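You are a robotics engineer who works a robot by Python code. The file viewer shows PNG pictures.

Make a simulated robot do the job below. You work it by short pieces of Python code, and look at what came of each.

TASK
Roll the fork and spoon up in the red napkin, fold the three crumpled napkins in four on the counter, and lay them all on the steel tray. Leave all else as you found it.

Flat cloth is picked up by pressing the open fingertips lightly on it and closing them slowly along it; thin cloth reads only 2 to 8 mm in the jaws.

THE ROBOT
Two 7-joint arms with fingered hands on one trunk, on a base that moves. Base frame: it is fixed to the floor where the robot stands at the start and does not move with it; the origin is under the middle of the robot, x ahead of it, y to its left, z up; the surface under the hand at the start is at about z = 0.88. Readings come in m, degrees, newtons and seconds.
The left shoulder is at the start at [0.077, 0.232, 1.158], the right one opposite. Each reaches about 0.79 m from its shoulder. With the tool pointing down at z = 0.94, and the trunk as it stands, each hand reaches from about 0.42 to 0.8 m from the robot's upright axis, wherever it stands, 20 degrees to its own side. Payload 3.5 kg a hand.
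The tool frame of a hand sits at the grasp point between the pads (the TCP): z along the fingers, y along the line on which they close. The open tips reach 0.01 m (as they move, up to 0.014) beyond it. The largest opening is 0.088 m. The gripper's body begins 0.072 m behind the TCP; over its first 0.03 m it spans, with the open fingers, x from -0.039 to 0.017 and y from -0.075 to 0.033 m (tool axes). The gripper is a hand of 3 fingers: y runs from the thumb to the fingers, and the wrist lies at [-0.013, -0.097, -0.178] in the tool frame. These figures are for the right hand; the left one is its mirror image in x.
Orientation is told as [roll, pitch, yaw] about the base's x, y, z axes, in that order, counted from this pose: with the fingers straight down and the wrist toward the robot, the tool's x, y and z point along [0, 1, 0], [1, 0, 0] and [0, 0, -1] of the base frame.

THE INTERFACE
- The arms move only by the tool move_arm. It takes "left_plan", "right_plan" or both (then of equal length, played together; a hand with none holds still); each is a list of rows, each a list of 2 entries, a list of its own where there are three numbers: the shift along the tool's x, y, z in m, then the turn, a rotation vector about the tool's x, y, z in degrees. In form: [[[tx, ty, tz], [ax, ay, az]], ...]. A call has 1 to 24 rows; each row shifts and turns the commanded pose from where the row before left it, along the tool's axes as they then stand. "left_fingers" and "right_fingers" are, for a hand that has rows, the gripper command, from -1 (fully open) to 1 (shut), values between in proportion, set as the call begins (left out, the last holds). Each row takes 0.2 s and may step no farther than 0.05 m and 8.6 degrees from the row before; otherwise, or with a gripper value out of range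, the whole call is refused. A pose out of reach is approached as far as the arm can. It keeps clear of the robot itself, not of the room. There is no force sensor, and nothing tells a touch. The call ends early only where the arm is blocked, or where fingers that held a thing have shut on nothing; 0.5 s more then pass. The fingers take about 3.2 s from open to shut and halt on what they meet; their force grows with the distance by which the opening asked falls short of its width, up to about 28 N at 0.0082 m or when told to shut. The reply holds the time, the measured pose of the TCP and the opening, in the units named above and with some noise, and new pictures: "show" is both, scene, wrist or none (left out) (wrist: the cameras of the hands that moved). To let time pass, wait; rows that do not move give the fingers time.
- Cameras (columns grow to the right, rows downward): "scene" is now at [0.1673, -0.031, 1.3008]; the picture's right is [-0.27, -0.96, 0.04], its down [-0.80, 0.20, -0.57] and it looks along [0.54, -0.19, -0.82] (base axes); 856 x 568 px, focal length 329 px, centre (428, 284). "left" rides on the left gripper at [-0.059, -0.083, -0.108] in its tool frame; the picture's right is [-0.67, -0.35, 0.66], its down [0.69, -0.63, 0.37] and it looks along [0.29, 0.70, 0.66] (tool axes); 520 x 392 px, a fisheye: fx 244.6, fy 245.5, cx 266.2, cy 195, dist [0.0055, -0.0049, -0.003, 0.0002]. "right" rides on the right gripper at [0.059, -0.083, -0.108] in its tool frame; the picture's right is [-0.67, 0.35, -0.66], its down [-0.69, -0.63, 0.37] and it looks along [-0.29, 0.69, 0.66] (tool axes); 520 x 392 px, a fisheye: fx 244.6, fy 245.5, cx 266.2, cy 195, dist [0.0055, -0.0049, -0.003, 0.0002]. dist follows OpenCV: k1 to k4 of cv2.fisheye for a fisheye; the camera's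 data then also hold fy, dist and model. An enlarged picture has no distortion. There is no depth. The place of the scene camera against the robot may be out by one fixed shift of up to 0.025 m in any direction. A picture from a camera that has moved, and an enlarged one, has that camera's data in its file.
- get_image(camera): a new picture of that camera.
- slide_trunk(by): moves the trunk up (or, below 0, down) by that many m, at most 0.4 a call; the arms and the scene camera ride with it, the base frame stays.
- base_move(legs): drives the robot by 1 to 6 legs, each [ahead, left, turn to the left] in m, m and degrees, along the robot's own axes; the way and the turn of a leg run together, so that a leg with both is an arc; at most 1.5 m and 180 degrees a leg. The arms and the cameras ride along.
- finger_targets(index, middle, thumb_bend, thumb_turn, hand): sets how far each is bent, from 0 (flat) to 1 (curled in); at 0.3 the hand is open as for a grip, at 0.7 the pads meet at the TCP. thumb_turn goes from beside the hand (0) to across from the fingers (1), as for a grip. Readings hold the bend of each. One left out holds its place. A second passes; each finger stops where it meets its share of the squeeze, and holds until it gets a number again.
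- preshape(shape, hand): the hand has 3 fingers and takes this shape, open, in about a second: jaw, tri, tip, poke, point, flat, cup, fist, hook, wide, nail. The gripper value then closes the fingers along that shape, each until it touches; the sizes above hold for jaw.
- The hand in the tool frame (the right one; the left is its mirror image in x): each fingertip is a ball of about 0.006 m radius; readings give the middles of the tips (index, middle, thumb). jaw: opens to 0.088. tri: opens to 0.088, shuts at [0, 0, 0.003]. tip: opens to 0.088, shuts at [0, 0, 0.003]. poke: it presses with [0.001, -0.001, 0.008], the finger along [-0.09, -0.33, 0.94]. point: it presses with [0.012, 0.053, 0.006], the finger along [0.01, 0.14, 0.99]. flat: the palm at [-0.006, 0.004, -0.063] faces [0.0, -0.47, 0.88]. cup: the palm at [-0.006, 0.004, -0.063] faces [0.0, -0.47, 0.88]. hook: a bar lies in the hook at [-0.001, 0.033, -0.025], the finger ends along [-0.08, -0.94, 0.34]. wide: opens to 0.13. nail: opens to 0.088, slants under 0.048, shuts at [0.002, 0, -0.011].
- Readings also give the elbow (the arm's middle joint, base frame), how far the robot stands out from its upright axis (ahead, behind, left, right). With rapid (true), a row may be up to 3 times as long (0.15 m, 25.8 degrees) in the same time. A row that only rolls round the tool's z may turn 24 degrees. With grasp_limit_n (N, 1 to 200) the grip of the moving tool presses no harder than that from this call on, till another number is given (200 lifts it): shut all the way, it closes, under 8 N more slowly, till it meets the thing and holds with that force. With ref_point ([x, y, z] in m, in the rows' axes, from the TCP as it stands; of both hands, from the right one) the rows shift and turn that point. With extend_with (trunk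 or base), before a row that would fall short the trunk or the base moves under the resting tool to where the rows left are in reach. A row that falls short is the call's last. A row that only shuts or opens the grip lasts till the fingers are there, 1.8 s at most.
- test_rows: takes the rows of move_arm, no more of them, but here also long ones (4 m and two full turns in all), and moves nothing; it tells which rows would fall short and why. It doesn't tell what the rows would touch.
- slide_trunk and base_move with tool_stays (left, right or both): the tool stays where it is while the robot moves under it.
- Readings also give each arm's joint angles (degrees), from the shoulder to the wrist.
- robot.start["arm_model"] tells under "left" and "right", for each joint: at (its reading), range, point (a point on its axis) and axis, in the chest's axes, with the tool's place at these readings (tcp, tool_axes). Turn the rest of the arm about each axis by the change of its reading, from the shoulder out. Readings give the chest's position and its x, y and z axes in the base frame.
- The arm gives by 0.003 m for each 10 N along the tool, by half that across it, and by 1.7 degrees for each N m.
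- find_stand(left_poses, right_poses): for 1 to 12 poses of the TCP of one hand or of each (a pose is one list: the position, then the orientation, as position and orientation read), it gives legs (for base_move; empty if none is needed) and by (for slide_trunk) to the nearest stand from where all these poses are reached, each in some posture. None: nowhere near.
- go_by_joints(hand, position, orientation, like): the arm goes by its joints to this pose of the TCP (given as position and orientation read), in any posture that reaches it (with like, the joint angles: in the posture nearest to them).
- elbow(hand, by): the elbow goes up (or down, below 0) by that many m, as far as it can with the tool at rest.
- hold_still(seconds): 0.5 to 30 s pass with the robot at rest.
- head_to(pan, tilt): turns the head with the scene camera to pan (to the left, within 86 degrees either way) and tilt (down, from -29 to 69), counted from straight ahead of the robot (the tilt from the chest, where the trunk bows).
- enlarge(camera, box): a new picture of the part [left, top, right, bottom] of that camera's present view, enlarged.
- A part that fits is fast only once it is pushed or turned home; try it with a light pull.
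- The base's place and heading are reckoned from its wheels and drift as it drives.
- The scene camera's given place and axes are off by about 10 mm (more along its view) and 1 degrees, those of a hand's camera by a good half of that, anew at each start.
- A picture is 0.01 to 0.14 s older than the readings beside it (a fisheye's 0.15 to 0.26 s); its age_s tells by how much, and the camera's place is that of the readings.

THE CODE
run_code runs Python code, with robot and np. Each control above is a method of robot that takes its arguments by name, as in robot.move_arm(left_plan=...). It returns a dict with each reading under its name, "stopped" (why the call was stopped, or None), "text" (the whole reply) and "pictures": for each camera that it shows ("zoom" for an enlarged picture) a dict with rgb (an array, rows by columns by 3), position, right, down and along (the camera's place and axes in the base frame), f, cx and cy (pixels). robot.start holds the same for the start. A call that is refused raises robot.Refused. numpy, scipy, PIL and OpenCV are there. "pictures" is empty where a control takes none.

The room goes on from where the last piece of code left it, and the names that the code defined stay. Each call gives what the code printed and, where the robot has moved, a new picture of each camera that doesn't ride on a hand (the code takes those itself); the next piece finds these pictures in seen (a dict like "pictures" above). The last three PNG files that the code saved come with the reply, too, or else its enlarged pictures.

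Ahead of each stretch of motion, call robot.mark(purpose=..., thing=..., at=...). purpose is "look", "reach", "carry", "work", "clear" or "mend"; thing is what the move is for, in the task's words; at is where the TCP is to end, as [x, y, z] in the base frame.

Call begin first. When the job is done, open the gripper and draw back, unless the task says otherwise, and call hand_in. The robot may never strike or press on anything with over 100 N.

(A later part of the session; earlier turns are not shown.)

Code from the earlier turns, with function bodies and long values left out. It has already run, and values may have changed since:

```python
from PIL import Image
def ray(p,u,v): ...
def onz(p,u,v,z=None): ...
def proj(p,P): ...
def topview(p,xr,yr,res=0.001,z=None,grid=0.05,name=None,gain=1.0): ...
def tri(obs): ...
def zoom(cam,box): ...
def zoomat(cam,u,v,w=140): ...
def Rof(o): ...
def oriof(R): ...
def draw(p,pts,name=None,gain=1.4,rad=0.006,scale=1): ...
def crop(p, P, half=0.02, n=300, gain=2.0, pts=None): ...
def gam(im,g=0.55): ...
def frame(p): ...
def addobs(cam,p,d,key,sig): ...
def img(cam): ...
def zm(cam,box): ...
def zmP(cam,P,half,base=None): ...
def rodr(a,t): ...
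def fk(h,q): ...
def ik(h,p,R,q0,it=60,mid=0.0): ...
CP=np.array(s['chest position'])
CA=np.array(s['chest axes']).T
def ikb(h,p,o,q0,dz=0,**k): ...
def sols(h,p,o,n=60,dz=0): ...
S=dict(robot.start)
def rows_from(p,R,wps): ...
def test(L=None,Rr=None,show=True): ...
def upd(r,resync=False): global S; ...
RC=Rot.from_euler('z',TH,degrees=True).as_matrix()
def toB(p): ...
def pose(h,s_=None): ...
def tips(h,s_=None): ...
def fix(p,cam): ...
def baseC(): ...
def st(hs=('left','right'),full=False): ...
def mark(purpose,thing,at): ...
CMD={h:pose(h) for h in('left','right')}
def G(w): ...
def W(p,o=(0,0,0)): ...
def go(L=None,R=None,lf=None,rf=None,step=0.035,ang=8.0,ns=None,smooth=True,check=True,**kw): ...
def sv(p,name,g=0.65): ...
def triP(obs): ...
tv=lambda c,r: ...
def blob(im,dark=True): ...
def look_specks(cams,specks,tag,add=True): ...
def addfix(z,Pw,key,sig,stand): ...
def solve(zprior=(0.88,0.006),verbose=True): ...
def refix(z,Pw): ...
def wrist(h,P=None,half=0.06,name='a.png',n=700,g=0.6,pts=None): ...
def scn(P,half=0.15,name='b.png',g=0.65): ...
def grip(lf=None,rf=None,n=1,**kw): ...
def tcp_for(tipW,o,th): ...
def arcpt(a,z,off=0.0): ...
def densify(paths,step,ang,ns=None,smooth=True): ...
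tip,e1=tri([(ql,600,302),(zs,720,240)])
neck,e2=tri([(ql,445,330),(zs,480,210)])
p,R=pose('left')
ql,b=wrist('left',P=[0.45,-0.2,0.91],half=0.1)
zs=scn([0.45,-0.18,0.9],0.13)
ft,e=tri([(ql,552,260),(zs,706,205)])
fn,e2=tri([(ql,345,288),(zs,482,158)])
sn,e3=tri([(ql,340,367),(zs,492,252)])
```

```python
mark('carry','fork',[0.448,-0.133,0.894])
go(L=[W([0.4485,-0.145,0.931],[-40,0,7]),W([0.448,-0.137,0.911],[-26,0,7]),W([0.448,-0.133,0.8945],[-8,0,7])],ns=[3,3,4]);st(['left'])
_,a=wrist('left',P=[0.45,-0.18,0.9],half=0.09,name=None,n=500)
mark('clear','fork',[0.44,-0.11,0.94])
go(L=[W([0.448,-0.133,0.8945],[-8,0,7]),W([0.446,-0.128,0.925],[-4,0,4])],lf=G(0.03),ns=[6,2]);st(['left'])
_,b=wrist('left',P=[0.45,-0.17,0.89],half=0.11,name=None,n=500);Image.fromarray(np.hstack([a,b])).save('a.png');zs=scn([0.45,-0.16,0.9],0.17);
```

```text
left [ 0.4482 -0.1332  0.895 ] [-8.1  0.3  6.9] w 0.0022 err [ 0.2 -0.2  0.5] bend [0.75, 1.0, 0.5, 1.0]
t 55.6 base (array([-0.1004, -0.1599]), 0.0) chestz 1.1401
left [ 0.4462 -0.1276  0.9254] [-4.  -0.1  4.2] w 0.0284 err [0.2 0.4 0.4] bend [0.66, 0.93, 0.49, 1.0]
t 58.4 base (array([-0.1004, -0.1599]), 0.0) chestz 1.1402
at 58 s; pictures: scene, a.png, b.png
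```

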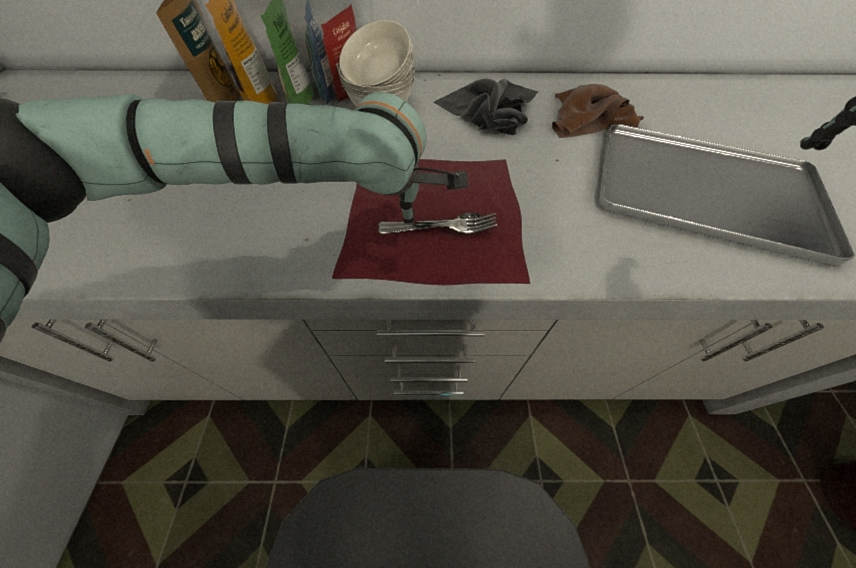

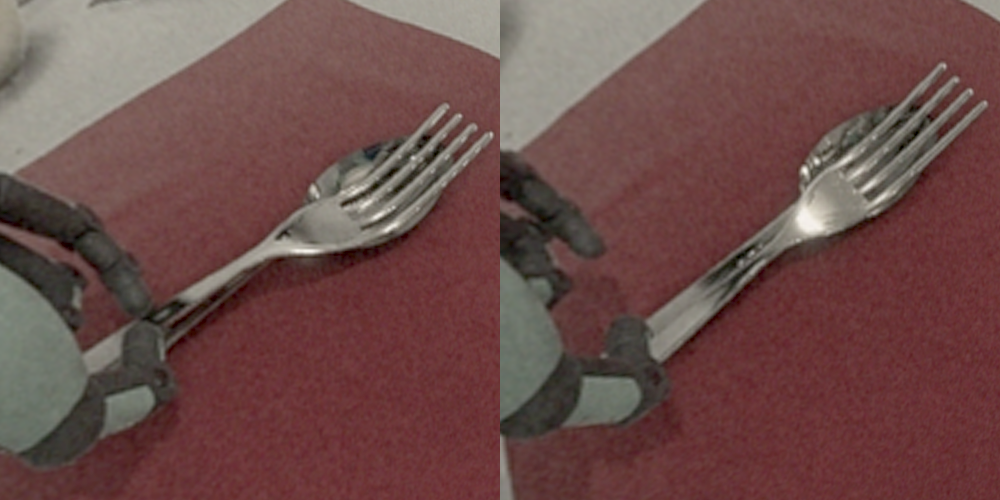

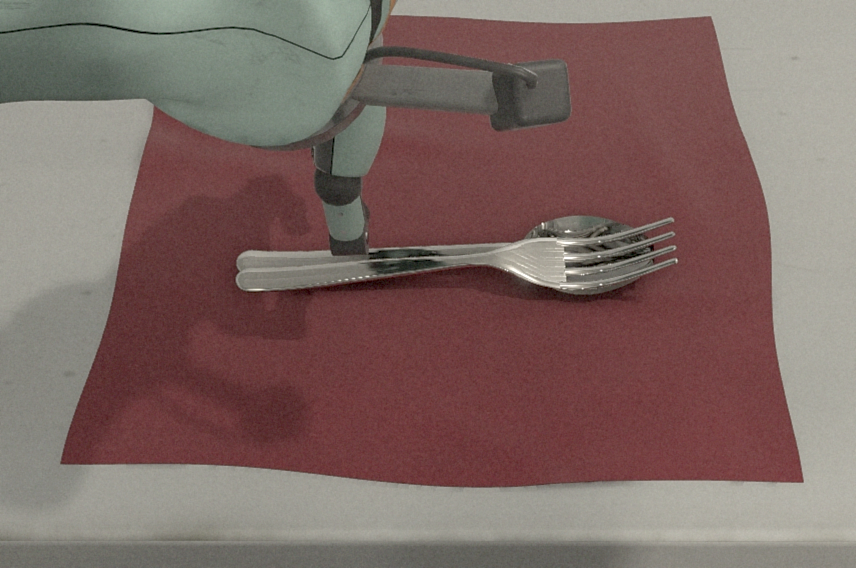

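```python
def rel(p):  # counter frame -> start-robot frame
    b,hd=baseC();return np.array(p)-[b[0],b[1],0]+[0.0023,0.0045,0]
tgt=[0.37,-0.30,1.0]
q1,e,P=ikb('right',rel(tgt),[0,0,0],np.radians([87,51,-85,116,71,-90,120]),mid=0.2,it=40);print(np.degrees(q1),e)
q0=np.radians(S['right_joint angles']);b,_=baseC()
for a in np.linspace(0,1,11):
    x,R,P,A=fk('right',q0*(1-a)+q1*a);f=lambda v:(CA@v+CP+[b[0],b[1],0]).round(2)
    print(round(a,1),f(x),f(P[5]),f(P[3]),(CA@R[:,2]).round(2))
```

```text
[ 96.8074  66.4109 -78.0686 127.5985  89.3979 -94.1068 115.9688] 4.6388864052923486e-05
0.0 [ 0.31 -0.54  1.11] [ 0.21 -0.55  1.28] [-0.06 -0.63  1.33] [ 0.  0. -1.]
0.1 [ 0.34 -0.47  1.13] [ 0.22 -0.56  1.27] [-0.05 -0.65  1.31] [ 0.14  0.61 -0.78]
0.2 [ 0.37 -0.43  1.18] [ 0.23 -0.56  1.25] [-0.04 -0.67  1.28] [ 0.3   0.92 -0.24]
0.3 [ 0.4  -0.42  1.22] [ 0.24 -0.55  1.23] [-0.01 -0.68  1.25] [0.49 0.81 0.31]
0.4 [ 0.43 -0.43  1.24] [ 0.26 -0.53  1.22] [ 0.01 -0.68  1.23] [0.71 0.4  0.58]
0.5 [ 0.46 -0.44  1.22] [ 0.27 -0.5   1.2 ] [ 0.05 -0.68  1.22] [ 0.89 -0.04  0.44]
0.6 [ 0.48 -0.43  1.17] [ 0.28 -0.47  1.19] [ 0.08 -0.67  1.2 ] [ 0.96 -0.29  0.03]
0.7 [ 0.48 -0.4   1.12] [ 0.29 -0.43  1.19] [ 0.11 -0.66  1.2 ] [ 0.83 -0.32 -0.45]
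0.8 [ 0.45 -0.36  1.07] [ 0.29 -0.39  1.18] [ 0.15 -0.64  1.2 ] [ 0.56 -0.22 -0.8 ]
0.9 [ 0.42 -0.32  1.03] [ 0.28 -0.35  1.18] [ 0.18 -0.61  1.2 ] [ 0.25 -0.09 -0.96]
1.0 [ 0.37 -0.3   1.  ] [ 0.28 -0.31  1.18] [ 0.2  -0.58  1.21] [-0.  0. -1.]
at 58 s; pictures: none, as the robot has not moved
```

```python
def by_joints(h,p,o,like=None):
    k=dict(hand=h,position=toB(p),orientation=oriof(RC@Rof(o)).tolist())
    if like is not None: k['like']=[float(a) for a in like]
    r=upd(robot.go_by_joints(**k));CMD[h]=W(p,o);return r
mark('reach','red napkin',[0.362,-0.06,0.89])
go(L=[W([0.42,-0.10,0.945],[0,0,2]),W([0.365,-0.058,0.95],[0,0,0])],ns=[1,3])
upd(robot.preshape(shape='jaw',hand='left'))
mark('reach','red napkin',[0.357,-0.264,0.89])
by_joints('right',[0.365,-0.285,0.98],[0,0,0],np.degrees(q1));st(full=True)
```

```text
left [ 0.3658 -0.0566  0.9503] [0.  0.  0.1] w 0.0826 err [0.8 1.4 0.3] bend [0.3, 0.3, 0.35, 0.97] q [92.0, 57.6, -80.4, 126.7, 82.2, -97.7, 124.6] el [0.23 0.24 1.18]
right [ 0.3652 -0.2853  0.9801] [-0.2 -0.1  0.3] w 0.0876 err [ 0.2 -0.3  0.1] bend [0.3, 0.3, 0.3, 0.97] q [95.1, 63.9, -79.2, 128.8, 86.3, -95.4, 119.6] el [ 0.21 -0.58  1.2 ]
t 65.5 base (array([-0.1004, -0.1599]), 0.0) chestz 1.1403
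at 66 s; pictures: scene
```

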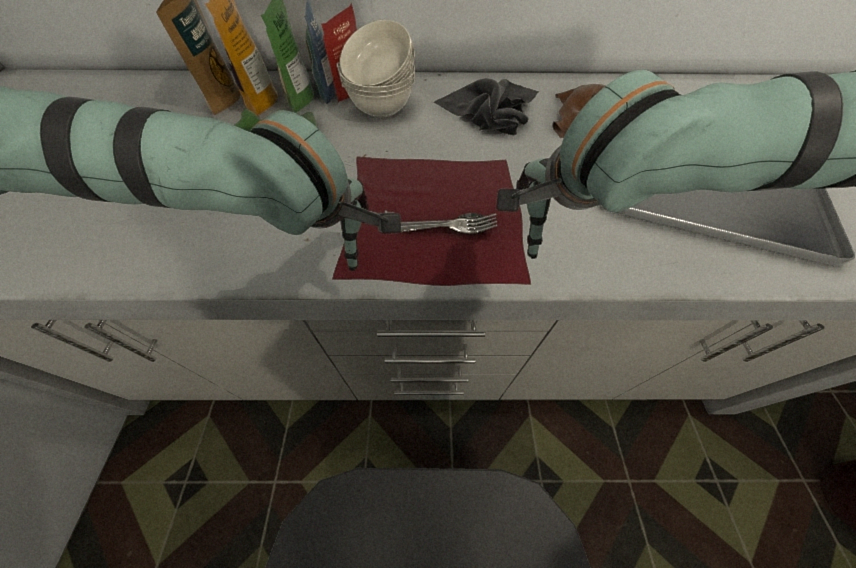

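```python
go(L=[W([0.361,-0.060,0.903])],R=[W([0.357,-0.264,0.903])],lf=G(0.032),rf=G(0.032),ns=[9],grasp_limit_n=12);st()
print(tips('left'),tips('right'))
pl,pr,ps=img('left'),img('right'),img('scene')
z=zm('scene',[310,190,555,305])
ims=[topview(p_,(0.30,0.43),(-0.34,0.02),0.0003,gain=1.5,z=0.8825,grid=0.02) for p_ in(pl,pr,z)]
Image.fromarray(np.vstack(ims)).save('a.png')
_,a=wrist('left',half=0.05,name=None,n=500,pts=tips('left'));qr,b=wrist('right',half=0.05,name=None,n=500,pts=tips('right'));Image.fromarray(np.hstack([a,b])).save('b.png')
```

```text
left [ 0.3621 -0.0589  0.9038] [0.  0.  0.1] w 0.0324 err [1.1 1.1 0.8] bend [0.55, 0.56, 0.55, 1.0]
right [ 0.3566 -0.2637  0.9028] [-0.2 -0.1  0.3] w 0.0324 err [-0.4  0.3 -0.2] bend [0.55, 0.55, 0.54, 1.0]
t 68.4 base (array([-0.1004, -0.1599]), 0.0) chestz 1.1403
[[ 0.384  -0.0645  0.9013]
 [ 0.3842 -0.05    0.9001]
 [ 0.3402 -0.0591  0.902 ]] [[ 0.3789 -0.2592  0.8986]
 [ 0.3785 -0.2725  0.8994]
 [ 0.3334 -0.2646  0.9002]]
at 68 s; pictures: scene, a.png, b.png
```

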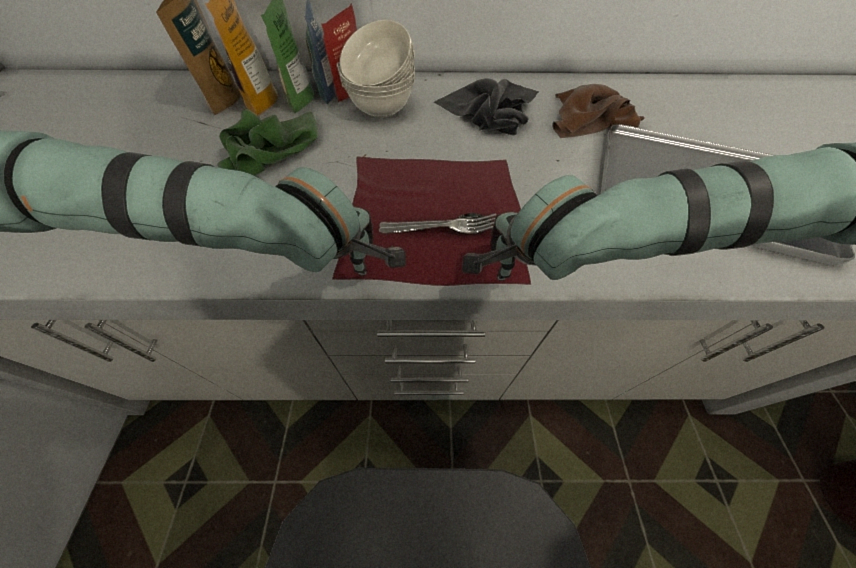

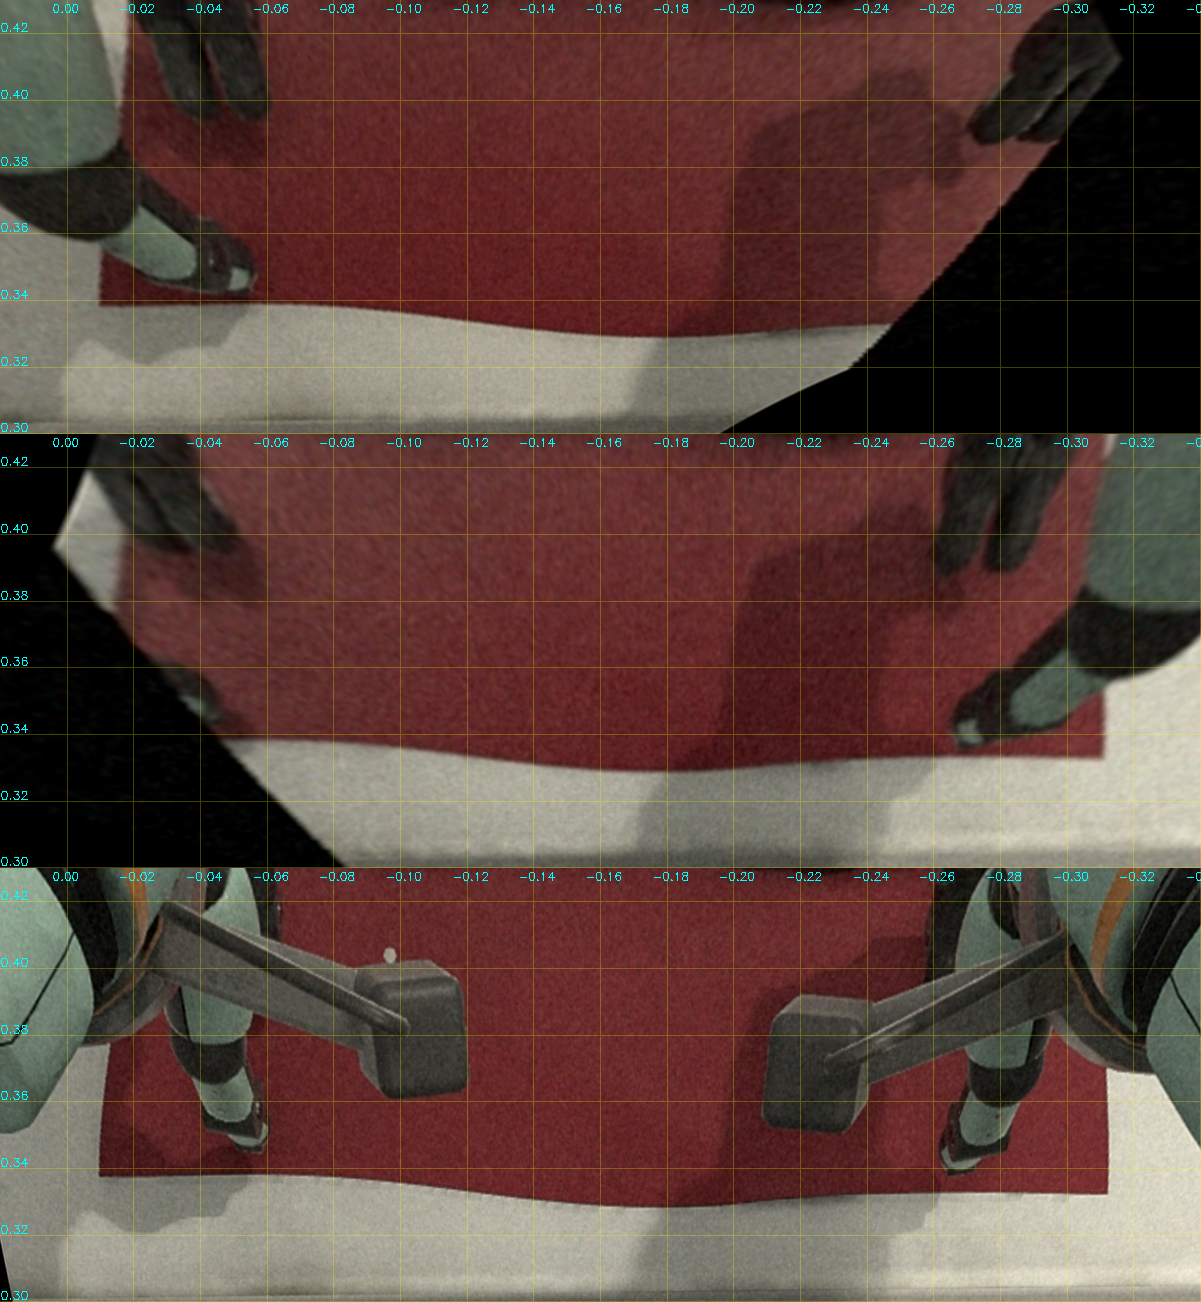

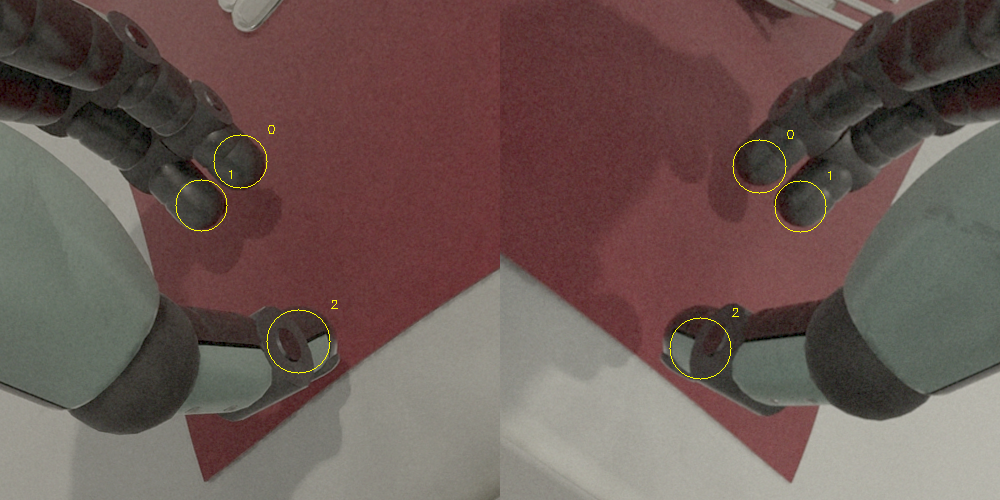

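```python
def both(half=0.05,name='a.png',n=500,PL=None,PR=None,g=0.55):
    ql,a=wrist('left',P=PL,half=half,name=None,n=n,g=g);qr,b=wrist('right',P=PR,half=half,name=None,n=n,g=g);Image.fromarray(np.hstack([a,b])).save(name);return ql,qr
go(L=[W([0.3645,-0.060,0.8890])],R=[W([0.361,-0.264,0.8900])],ns=[3]);st();print(tips('left'),tips('right'))
both(name='a.png')
go(L=[W([0.3765,-0.060,0.8890])]*2,R=[W([0.373,-0.264,0.8900])]*2,lf=1,rf=1,ns=[6,2],smooth=False);st();print(tips('left'),tips('right'))
both(name='b.png');scn([0.40,-0.162,0.89],0.17,name='c.png');
```

```text
left [ 0.3655 -0.0594  0.8902] [0.  0.  0.1] w 0.0324 err [1.  0.6 1.2] bend [0.56, 0.56, 0.55, 1.0]
right [ 0.3607 -0.2638  0.8906] [-0.2 -0.1  0.3] w 0.0324 err [-0.3  0.2  0.6] bend [0.56, 0.55, 0.54, 1.0]
t 69.4 base (array([-0.1004, -0.1599]), 0.0) chestz 1.1403
[[ 0.3874 -0.0651  0.8877]
 [ 0.3876 -0.0506  0.8865]
 [ 0.3436 -0.0597  0.8884]] [[ 0.3825 -0.2592  0.8878]
 [ 0.3825 -0.2726  0.8872]
 [ 0.3375 -0.2646  0.888 ]]
left [ 0.3771 -0.0598  0.891 ] [0.  0.  0.1] w 0.0 err [0.6 0.2 2. ] bend [0.7, 0.71, 0.7, 1.0]
right [ 0.3729 -0.2639  0.8909] [-0.2  0.   0.2] w 0.0 err [-0.1  0.1  0.9] bend [0.7, 0.72, 0.7, 1.0]
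t 71.5 base (array([-0.1004, -0.1599]), 0.0) chestz 1.1403
[[ 0.3785 -0.0649  0.8879]
 [ 0.377  -0.0507  0.8879]
 [ 0.3693 -0.0598  0.888 ]] [[ 0.3742 -0.2591  0.8881]
 [ 0.3731 -0.2724  0.8883]
 [ 0.3626 -0.2628  0.8878]]
at 72 s; pictures: scene, a.png, b.png, c.png
```

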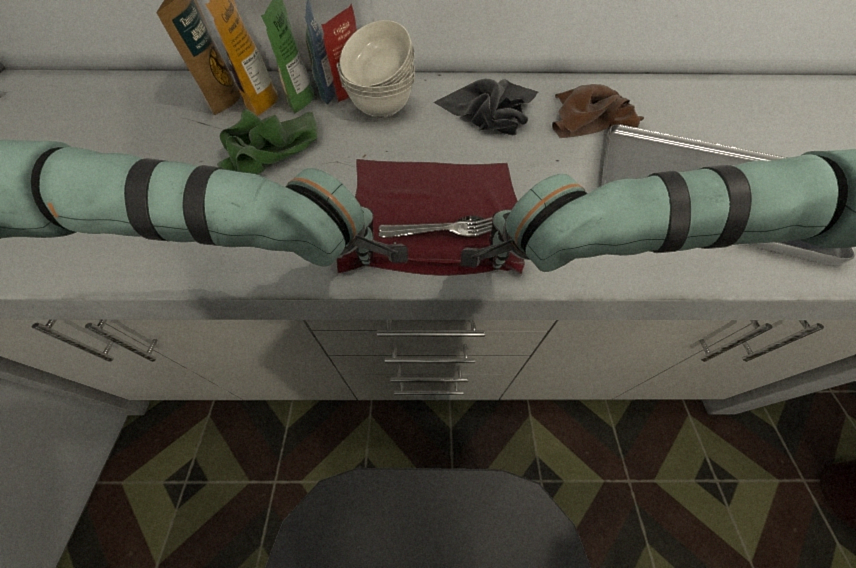

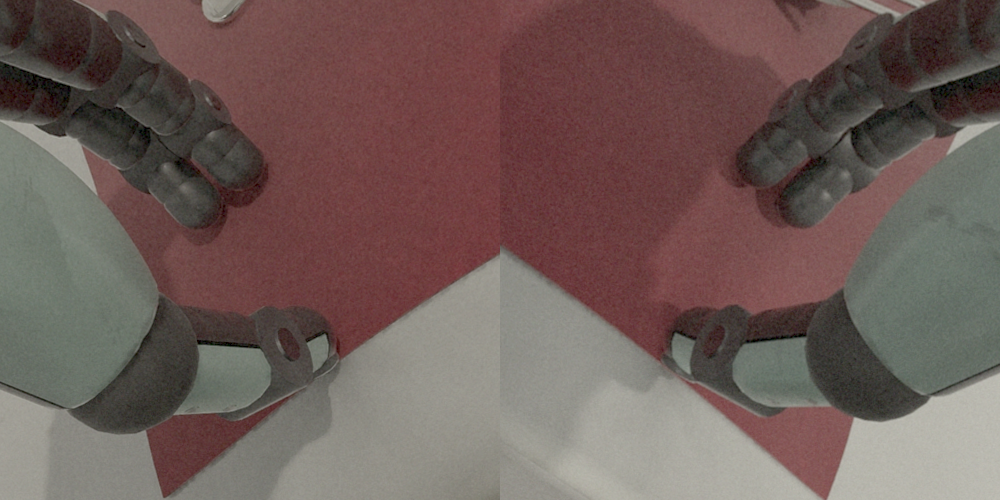

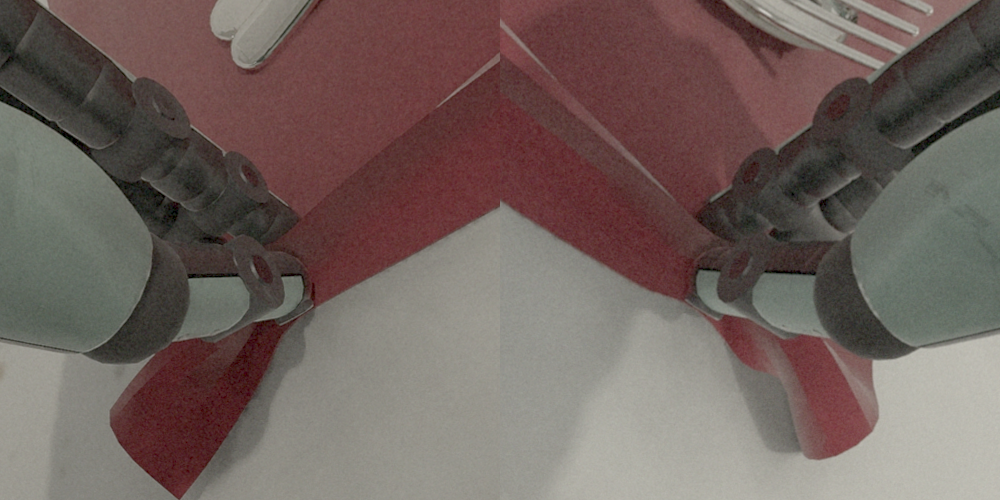

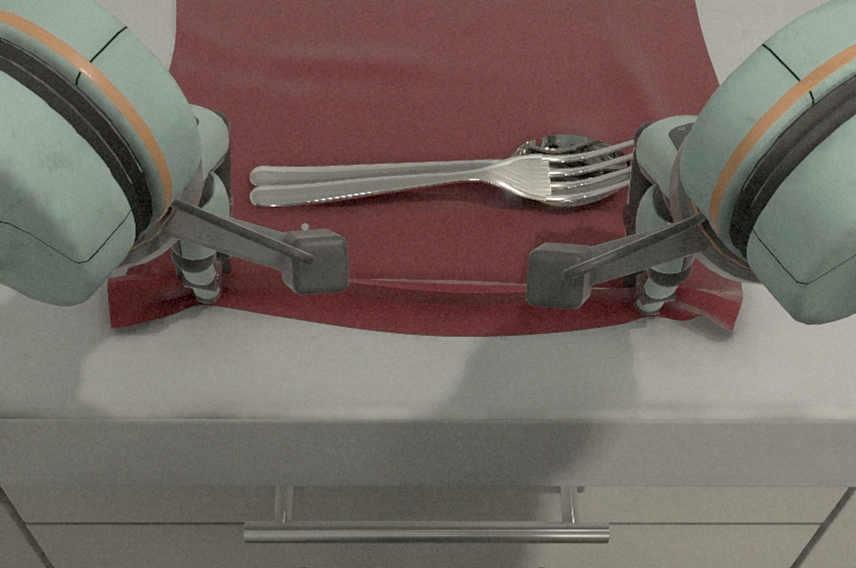

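```python
mark('work','red napkin',[0.466,-0.06,0.91])
L=[W([u,-0.060,z],[0,p,0]) for u,z,p in[(0.385,0.915,8),(0.418,0.932,24),(0.450,0.926,39),(0.466,0.910,47)]]
R=[W([u,-0.264,z],[0,p,0]) for u,z,p in[(0.383,0.917,8),(0.418,0.940,24),(0.452,0.936,39),(0.470,0.923,47)]]
go(L=L,R=R,ns=[3,3,3,2]);st(full=True)
both(half=0.07);scn([0.44,-0.162,0.89],0.18,name='b.png');
```

```text
left [ 0.4685 -0.0599  0.9099] [ 0.2 47.1  0.1] w 0.0 err [ 2.5  0.1 -0.1] bend [0.7, 0.72, 0.7, 1.0] q [93.1, 26.4, -78.0, 41.9, 134.7, -112.8, 70.9] el [0.28 0.09 1.14]
right [ 0.4708 -0.2642  0.9225] [-0.  47.  -0.1] w 0.0 err [ 0.8 -0.2 -0.5] bend [0.7, 0.72, 0.7, 1.0] q [94.4, 27.4, -78.9, 42.1, 136.6, -113.6, 70.7] el [ 0.27 -0.41  1.14]
t 74.9 base (array([-0.1004, -0.1599]), 0.0) chestz 1.1403
at 76 s; pictures: scene, a.png, b.png
```

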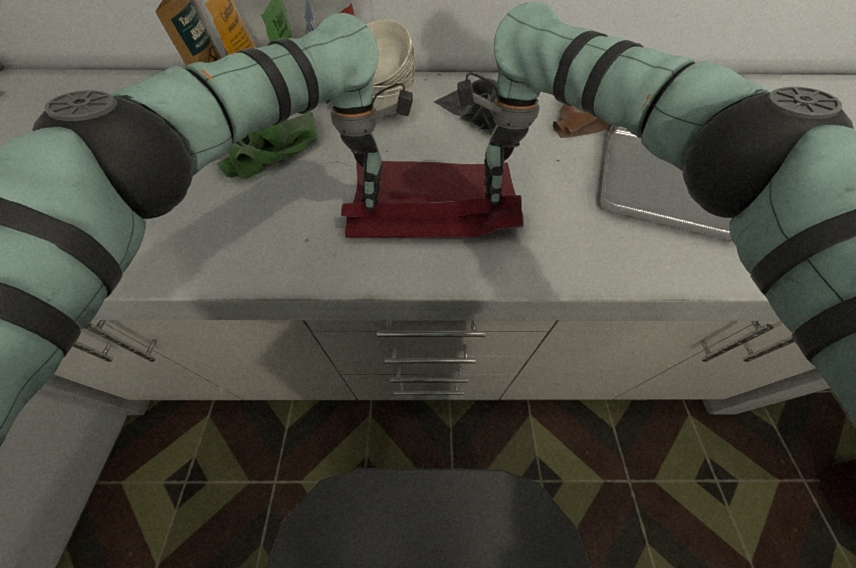

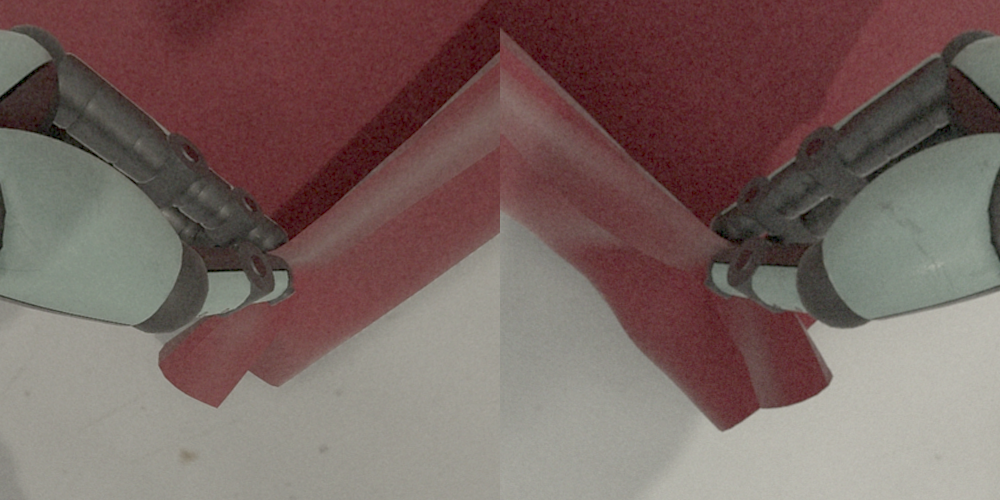

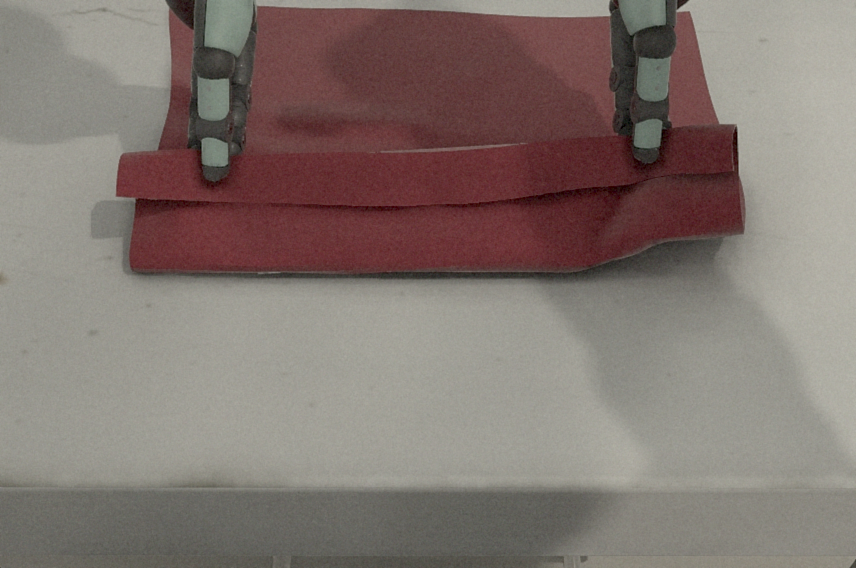

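```python
mark('clear','red napkin',[0.49,-0.06,0.95])
L=[W([u,-0.060,z],[0,p,0]) for u,z,p in[(0.470,0.910,46),(0.492,0.914,36),(0.505,0.925,24),(0.495,0.955,8)]]
R=[W([u,-0.264,z],[0,p,0]) for u,z,p in[(0.475,0.921,46),(0.497,0.922,36),(0.510,0.930,24),(0.497,0.960,8)]]
go(L=L,R=R,lf=G(0.025),rf=G(0.025),ns=[5,3,2,2]);st()
both(half=0.07,PL=[0.46,-0.06,0.895],PR=[0.46,-0.264,0.9]);scn([0.46,-0.162,0.89],0.18,name='b.png');
```

```text
left [ 0.496  -0.0593  0.9555] [ 0.1  8.2 -0.2] w 0.0236 err [1.  0.7 0.5] bend [0.58, 0.58, 0.59, 1.0]
right [ 0.4955 -0.2648  0.9607] [-0.1  7.9 -0.1] w 0.0252 err [-1.5 -0.8  0.7] bend [0.59, 0.58, 0.59, 1.0]
t 79.1 base (array([-0.1005, -0.1599]), 0.0) chestz 1.1405
at 79 s; pictures: scene, a.png, b.png
```

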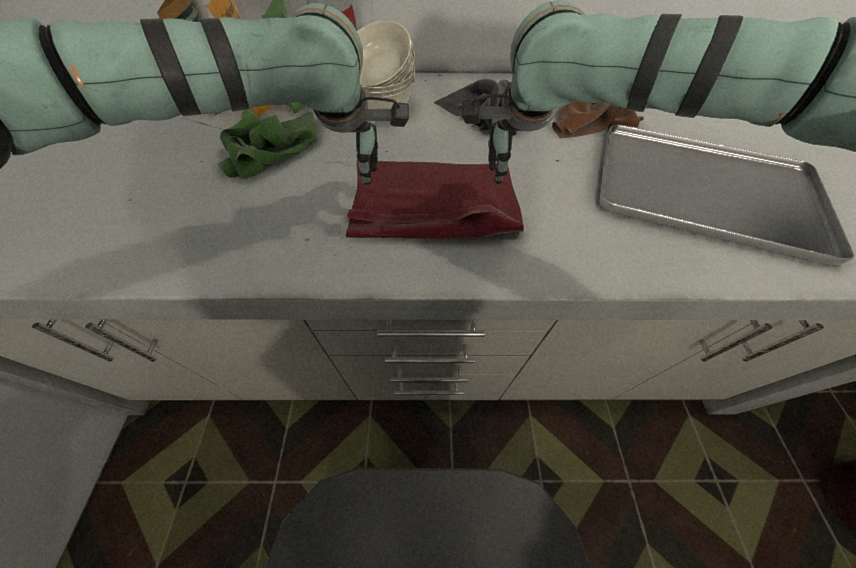

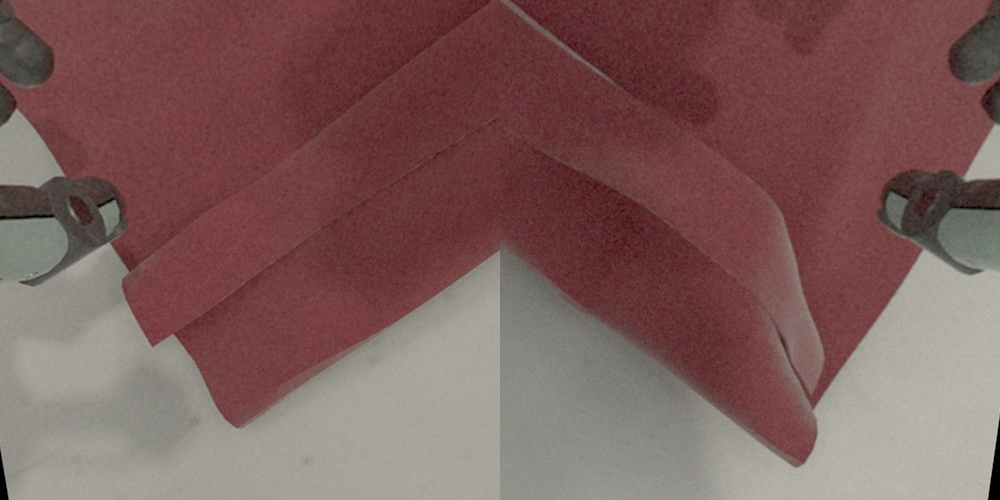

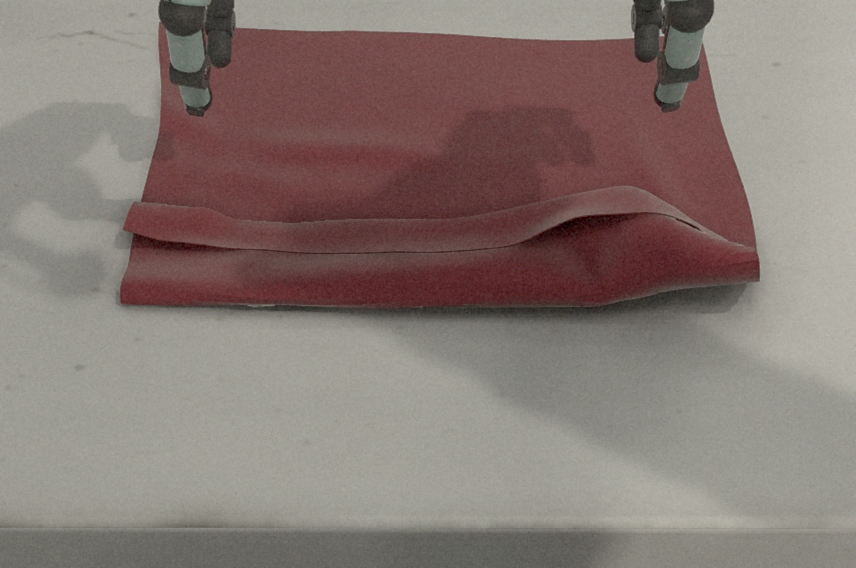

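```python
def curve3d(pA,ptsA,pB,ptsB):
    # for each pixel in A find where its ray meets the polyline seen in B
    B=np.array(ptsB,float);t=np.linspace(0,len(B)-1,400);Bi=np.stack([np.interp(t,np.arange(len(B)),B[:,i]) for i in(0,1)],1);out=[]
    for a in ptsA:
        best=min((tri([(pA,*a),(pB,*b)]) for b in Bi),key=lambda r:r[1].sum());out.append(np.r_[best[0],best[1].sum()])
    return np.array(out)
ql,qr=both(half=0.07,PL=[0.46,-0.06,0.895],PR=[0.46,-0.264,0.9],name='x.png');zs=scn([0.46,-0.162,0.89],0.18,name=None)
print('left edge');print(curve3d(ql,[(151,346),(180,333),(220,306),(300,250),(400,182),(490,123)],zs,[(123,231),(160,238),(200,245),(260,250),(320,252),(400,252),(480,248)]))
print('left crest');print(curve3d(ql,[(123,285),(200,222),(300,152),(400,78)],zs,[(134,202),(200,207),(240,220),(320,221),(400,218),(480,214)]))
print('right edge');print(curve3d(qr,[(10,128),(60,158),(110,185),(160,216),(220,265),(270,315),(305,385)],zs,[(400,252),(480,248),(520,242),(550,228),(590,216),(640,212),(680,219),(720,240),(750,246)]))
print('rear fold');print(curve3d(ql,[(240,427),(350,345),(490,255)],zs,[(121,303),(260,305),(420,306),(600,305)]))
q1,_=wrist('left',P=[0.46,-0.24,0.9],half=0.09,name=None,n=600);q2,_=wrist('right',P=[0.46,-0.07,0.89],half=0.09,name=None,n=600)
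sv(np.hstack([q1['rgb'],q2['rgb']]),'a.png',0.5)
sv(zm('scene',[430,185,535,250]),'b.png',0.5);sv(zm('scene',[335,185,440,250]),'c.png',0.5)
```

```text
left edge
[[ 0.4574 -0.0164  0.8937  0.0008]
 [ 0.4549 -0.0263  0.8935  0.0002]
 [ 0.4537 -0.0409  0.8912  0.    ]
 [ 0.4518 -0.0696  0.8886  0.0002]
 [ 0.4487 -0.1031  0.8901  0.0002]
 [ 0.4456 -0.1289  0.8934  0.0002]]
left crest
[[ 0.4779 -0.0193  0.892   0.0002]
 [ 0.4769 -0.0512  0.8899  0.    ]
 [ 0.4739 -0.0863  0.8849  0.0002]
 [ 0.4698 -0.1198  0.8897  0.0002]]
right edge
[[ 0.4437 -0.1955  0.9014  0.    ]
 [ 0.4452 -0.2087  0.9056  0.    ]
 [ 0.4472 -0.2212  0.9109  0.0002]
 [ 0.4486 -0.2348  0.9152  0.    ]
 [ 0.4484 -0.2538  0.9178  0.    ]
 [ 0.4472 -0.2738  0.9154  0.    ]
 [ 0.4394 -0.2979  0.9088  0.    ]]
rear fold
[[ 0.422  -0.0186  0.8828  0.0002]
 [ 0.4221 -0.0623  0.8823  0.0002]
 [ 0.4194 -0.1085  0.8855  0.    ]]
at 79 s; pictures: a.png, b.png, c.png
```

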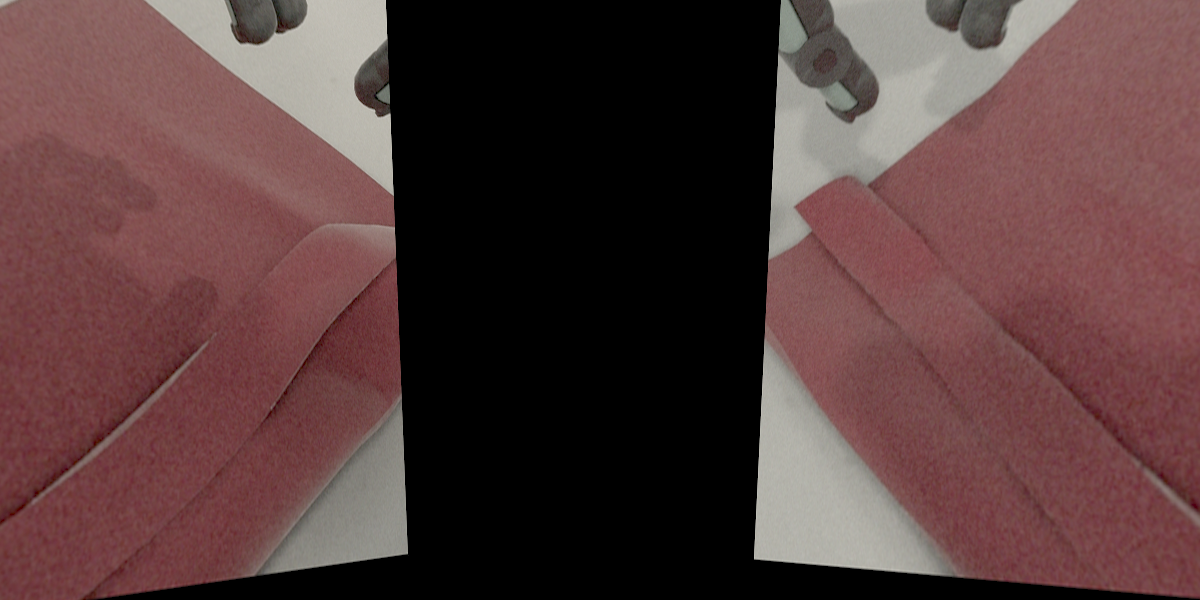

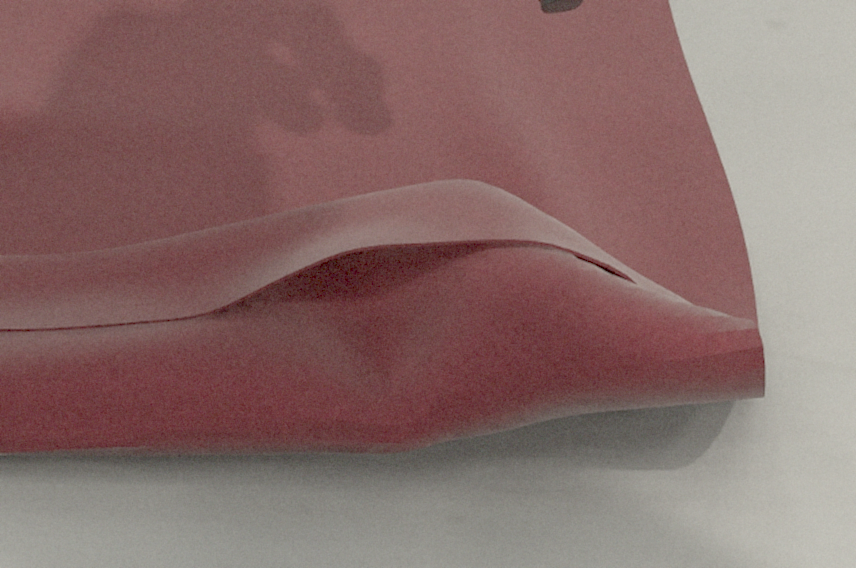

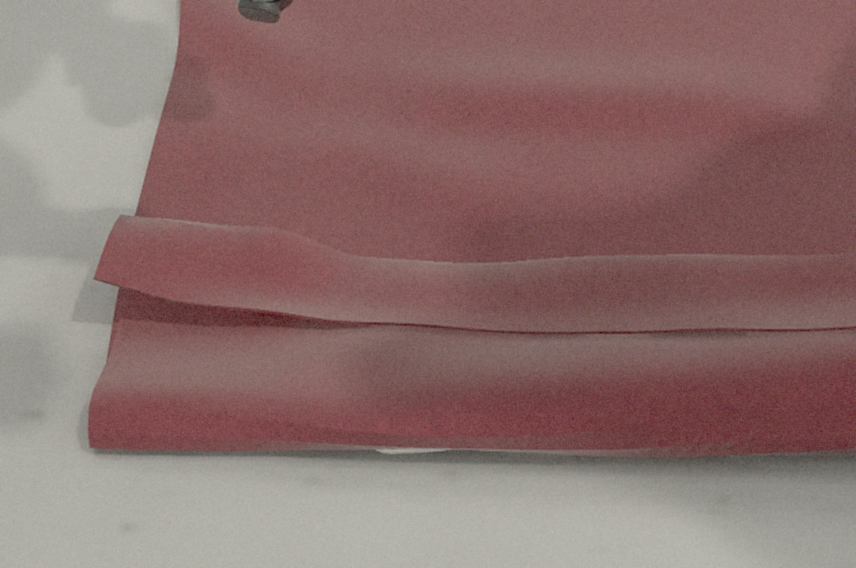

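```python
def TH_(c,o,w):  # TCP pose that puts the thumb tip centre at c, for opening w
    return W(np.array(c,float)-Rof(o)@np.array([0,-(w/2+0.0062),0.0025]),o)
def FI_(c,o,w):  # same for the two fingertips
    return W(np.array(c,float)-Rof(o)@np.array([0,(w/2+0.0062),0.003]),o)
mark('mend','red napkin',[0.53,-0.05,0.91])
w=0.045
L=[TH_(c,[0,p,0],w) for c,p in[((0.438,-0.030,0.915),-22),((0.443,-0.028,0.8905),-25),((0.458,-0.028,0.8905),-25)]]
R=[TH_(c,[0,p,0],w) for c,p in[((0.430,-0.232,0.930),-22),((0.435,-0.228,0.9085),-25),((0.451,-0.228,0.9085),-25)]]
go(L=L,R=R,lf=G(w),rf=G(w),ns=[4,2,2]);st();print(tips('left')[2],tips('right')[2])
both(half=0.05,PL=[0.46,-0.03,0.893],PR=[0.455,-0.228,0.91]);scn([0.46,-0.162,0.89],0.18,name='b.png');
```

```text
left [ 0.4845 -0.0275  0.9053] [ -0.2 -24.6  -0.1] w 0.0436 err [1.6 0.5 0.4] bend [0.49, 0.5, 0.5, 1.0]
right [ 0.475  -0.2281  0.9226] [  0. -25.   0.] w 0.0432 err [-0.9 -0.1 -0.3] bend [0.5, 0.5, 0.51, 1.0]
t 81.2 base (array([-0.1004, -0.1599]), 0.0) chestz 1.1399
[ 0.4595 -0.0276  0.8899] [ 0.4498 -0.2284  0.9079]
at 81 s; pictures: scene, a.png, b.png
```

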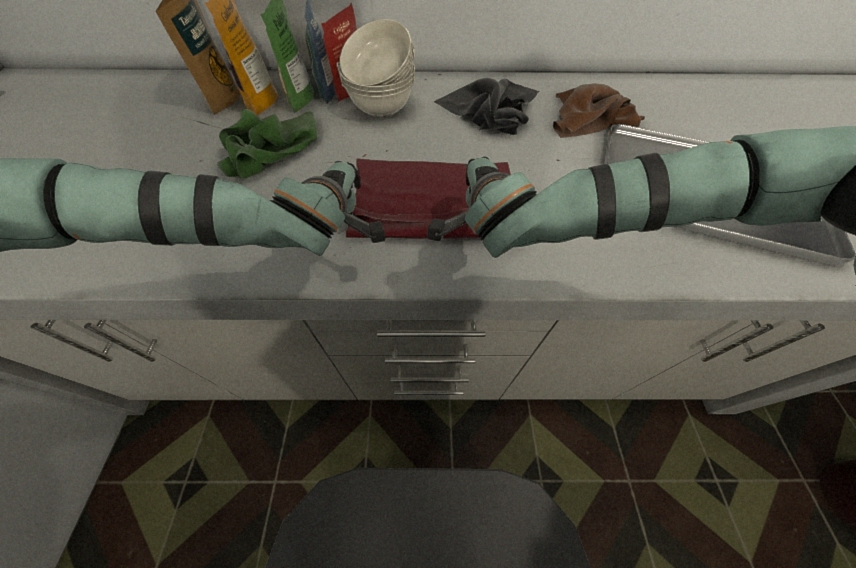

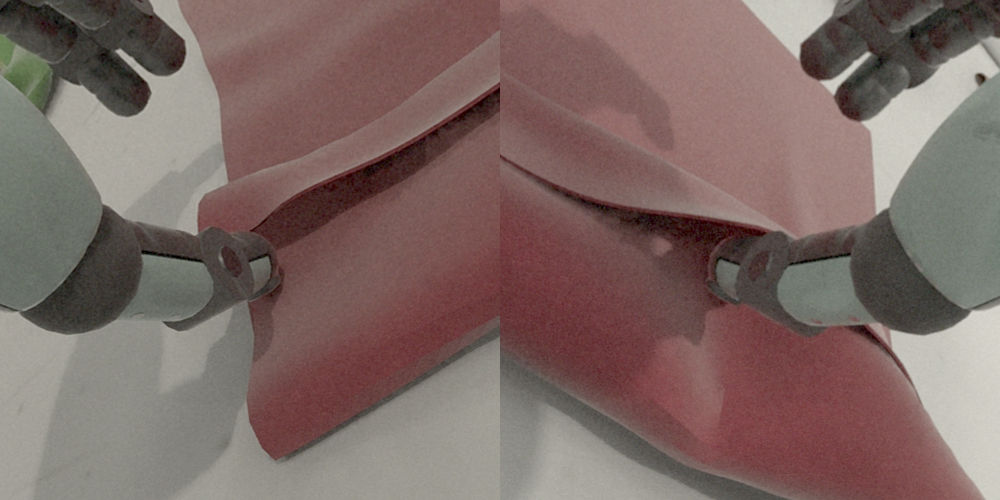

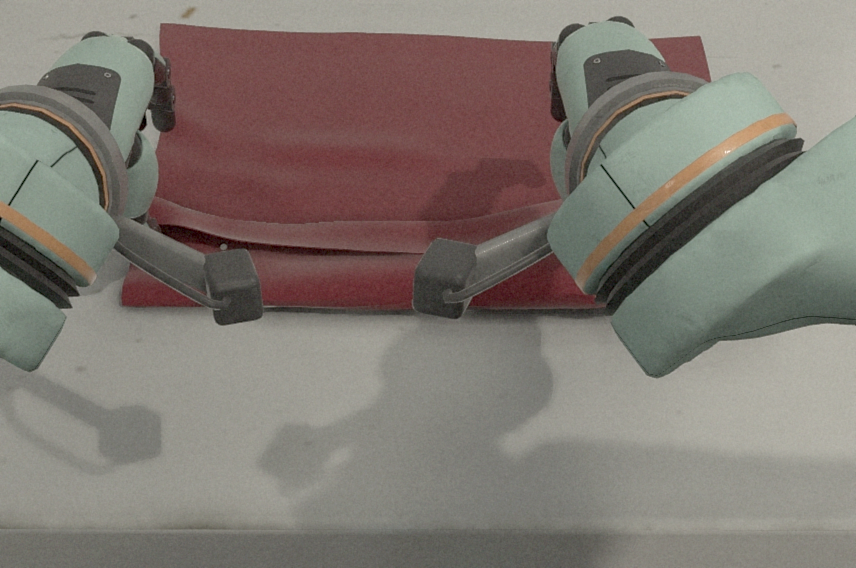

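```python
L=[TH_(c,[0,p,0],w) for c,p in[((0.468,-0.040,0.892),-25),((0.482,-0.052,0.897),-23),((0.500,-0.056,0.895),-20),((0.518,-0.056,0.892),-18)]]
R=[TH_(c,[0,p,0],w) for c,p in[((0.462,-0.228,0.910),-25),((0.476,-0.228,0.909),-23),((0.494,-0.228,0.902),-20),((0.512,-0.228,0.895),-18)]]
go(L=L,R=R,ns=[2,2,2,2]);st();print(tips('left')[2],tips('right')[2])
both(half=0.08,PL=[0.48,-0.08,0.893],PR=[0.48,-0.228,0.9]);scn([0.46,-0.162,0.89],0.18,name='b.png');
```

```text
left [ 0.5463 -0.0554  0.9036] [ -0.1 -17.7   0. ] w 0.0436 err [1.8 0.6 0.4] bend [0.49, 0.5, 0.5, 1.0]
right [ 0.5383 -0.2284  0.9058] [  0.1 -18.   -0.1] w 0.0432 err [-0.2 -0.4 -0.4] bend [0.5, 0.5, 0.51, 1.0]
t 83.3 base (array([-0.1004, -0.1599]), 0.0) chestz 1.1399
[ 0.5196 -0.0556  0.8913] [ 0.5114 -0.2287  0.8942]
at 83 s; pictures: scene, a.png, b.png
```

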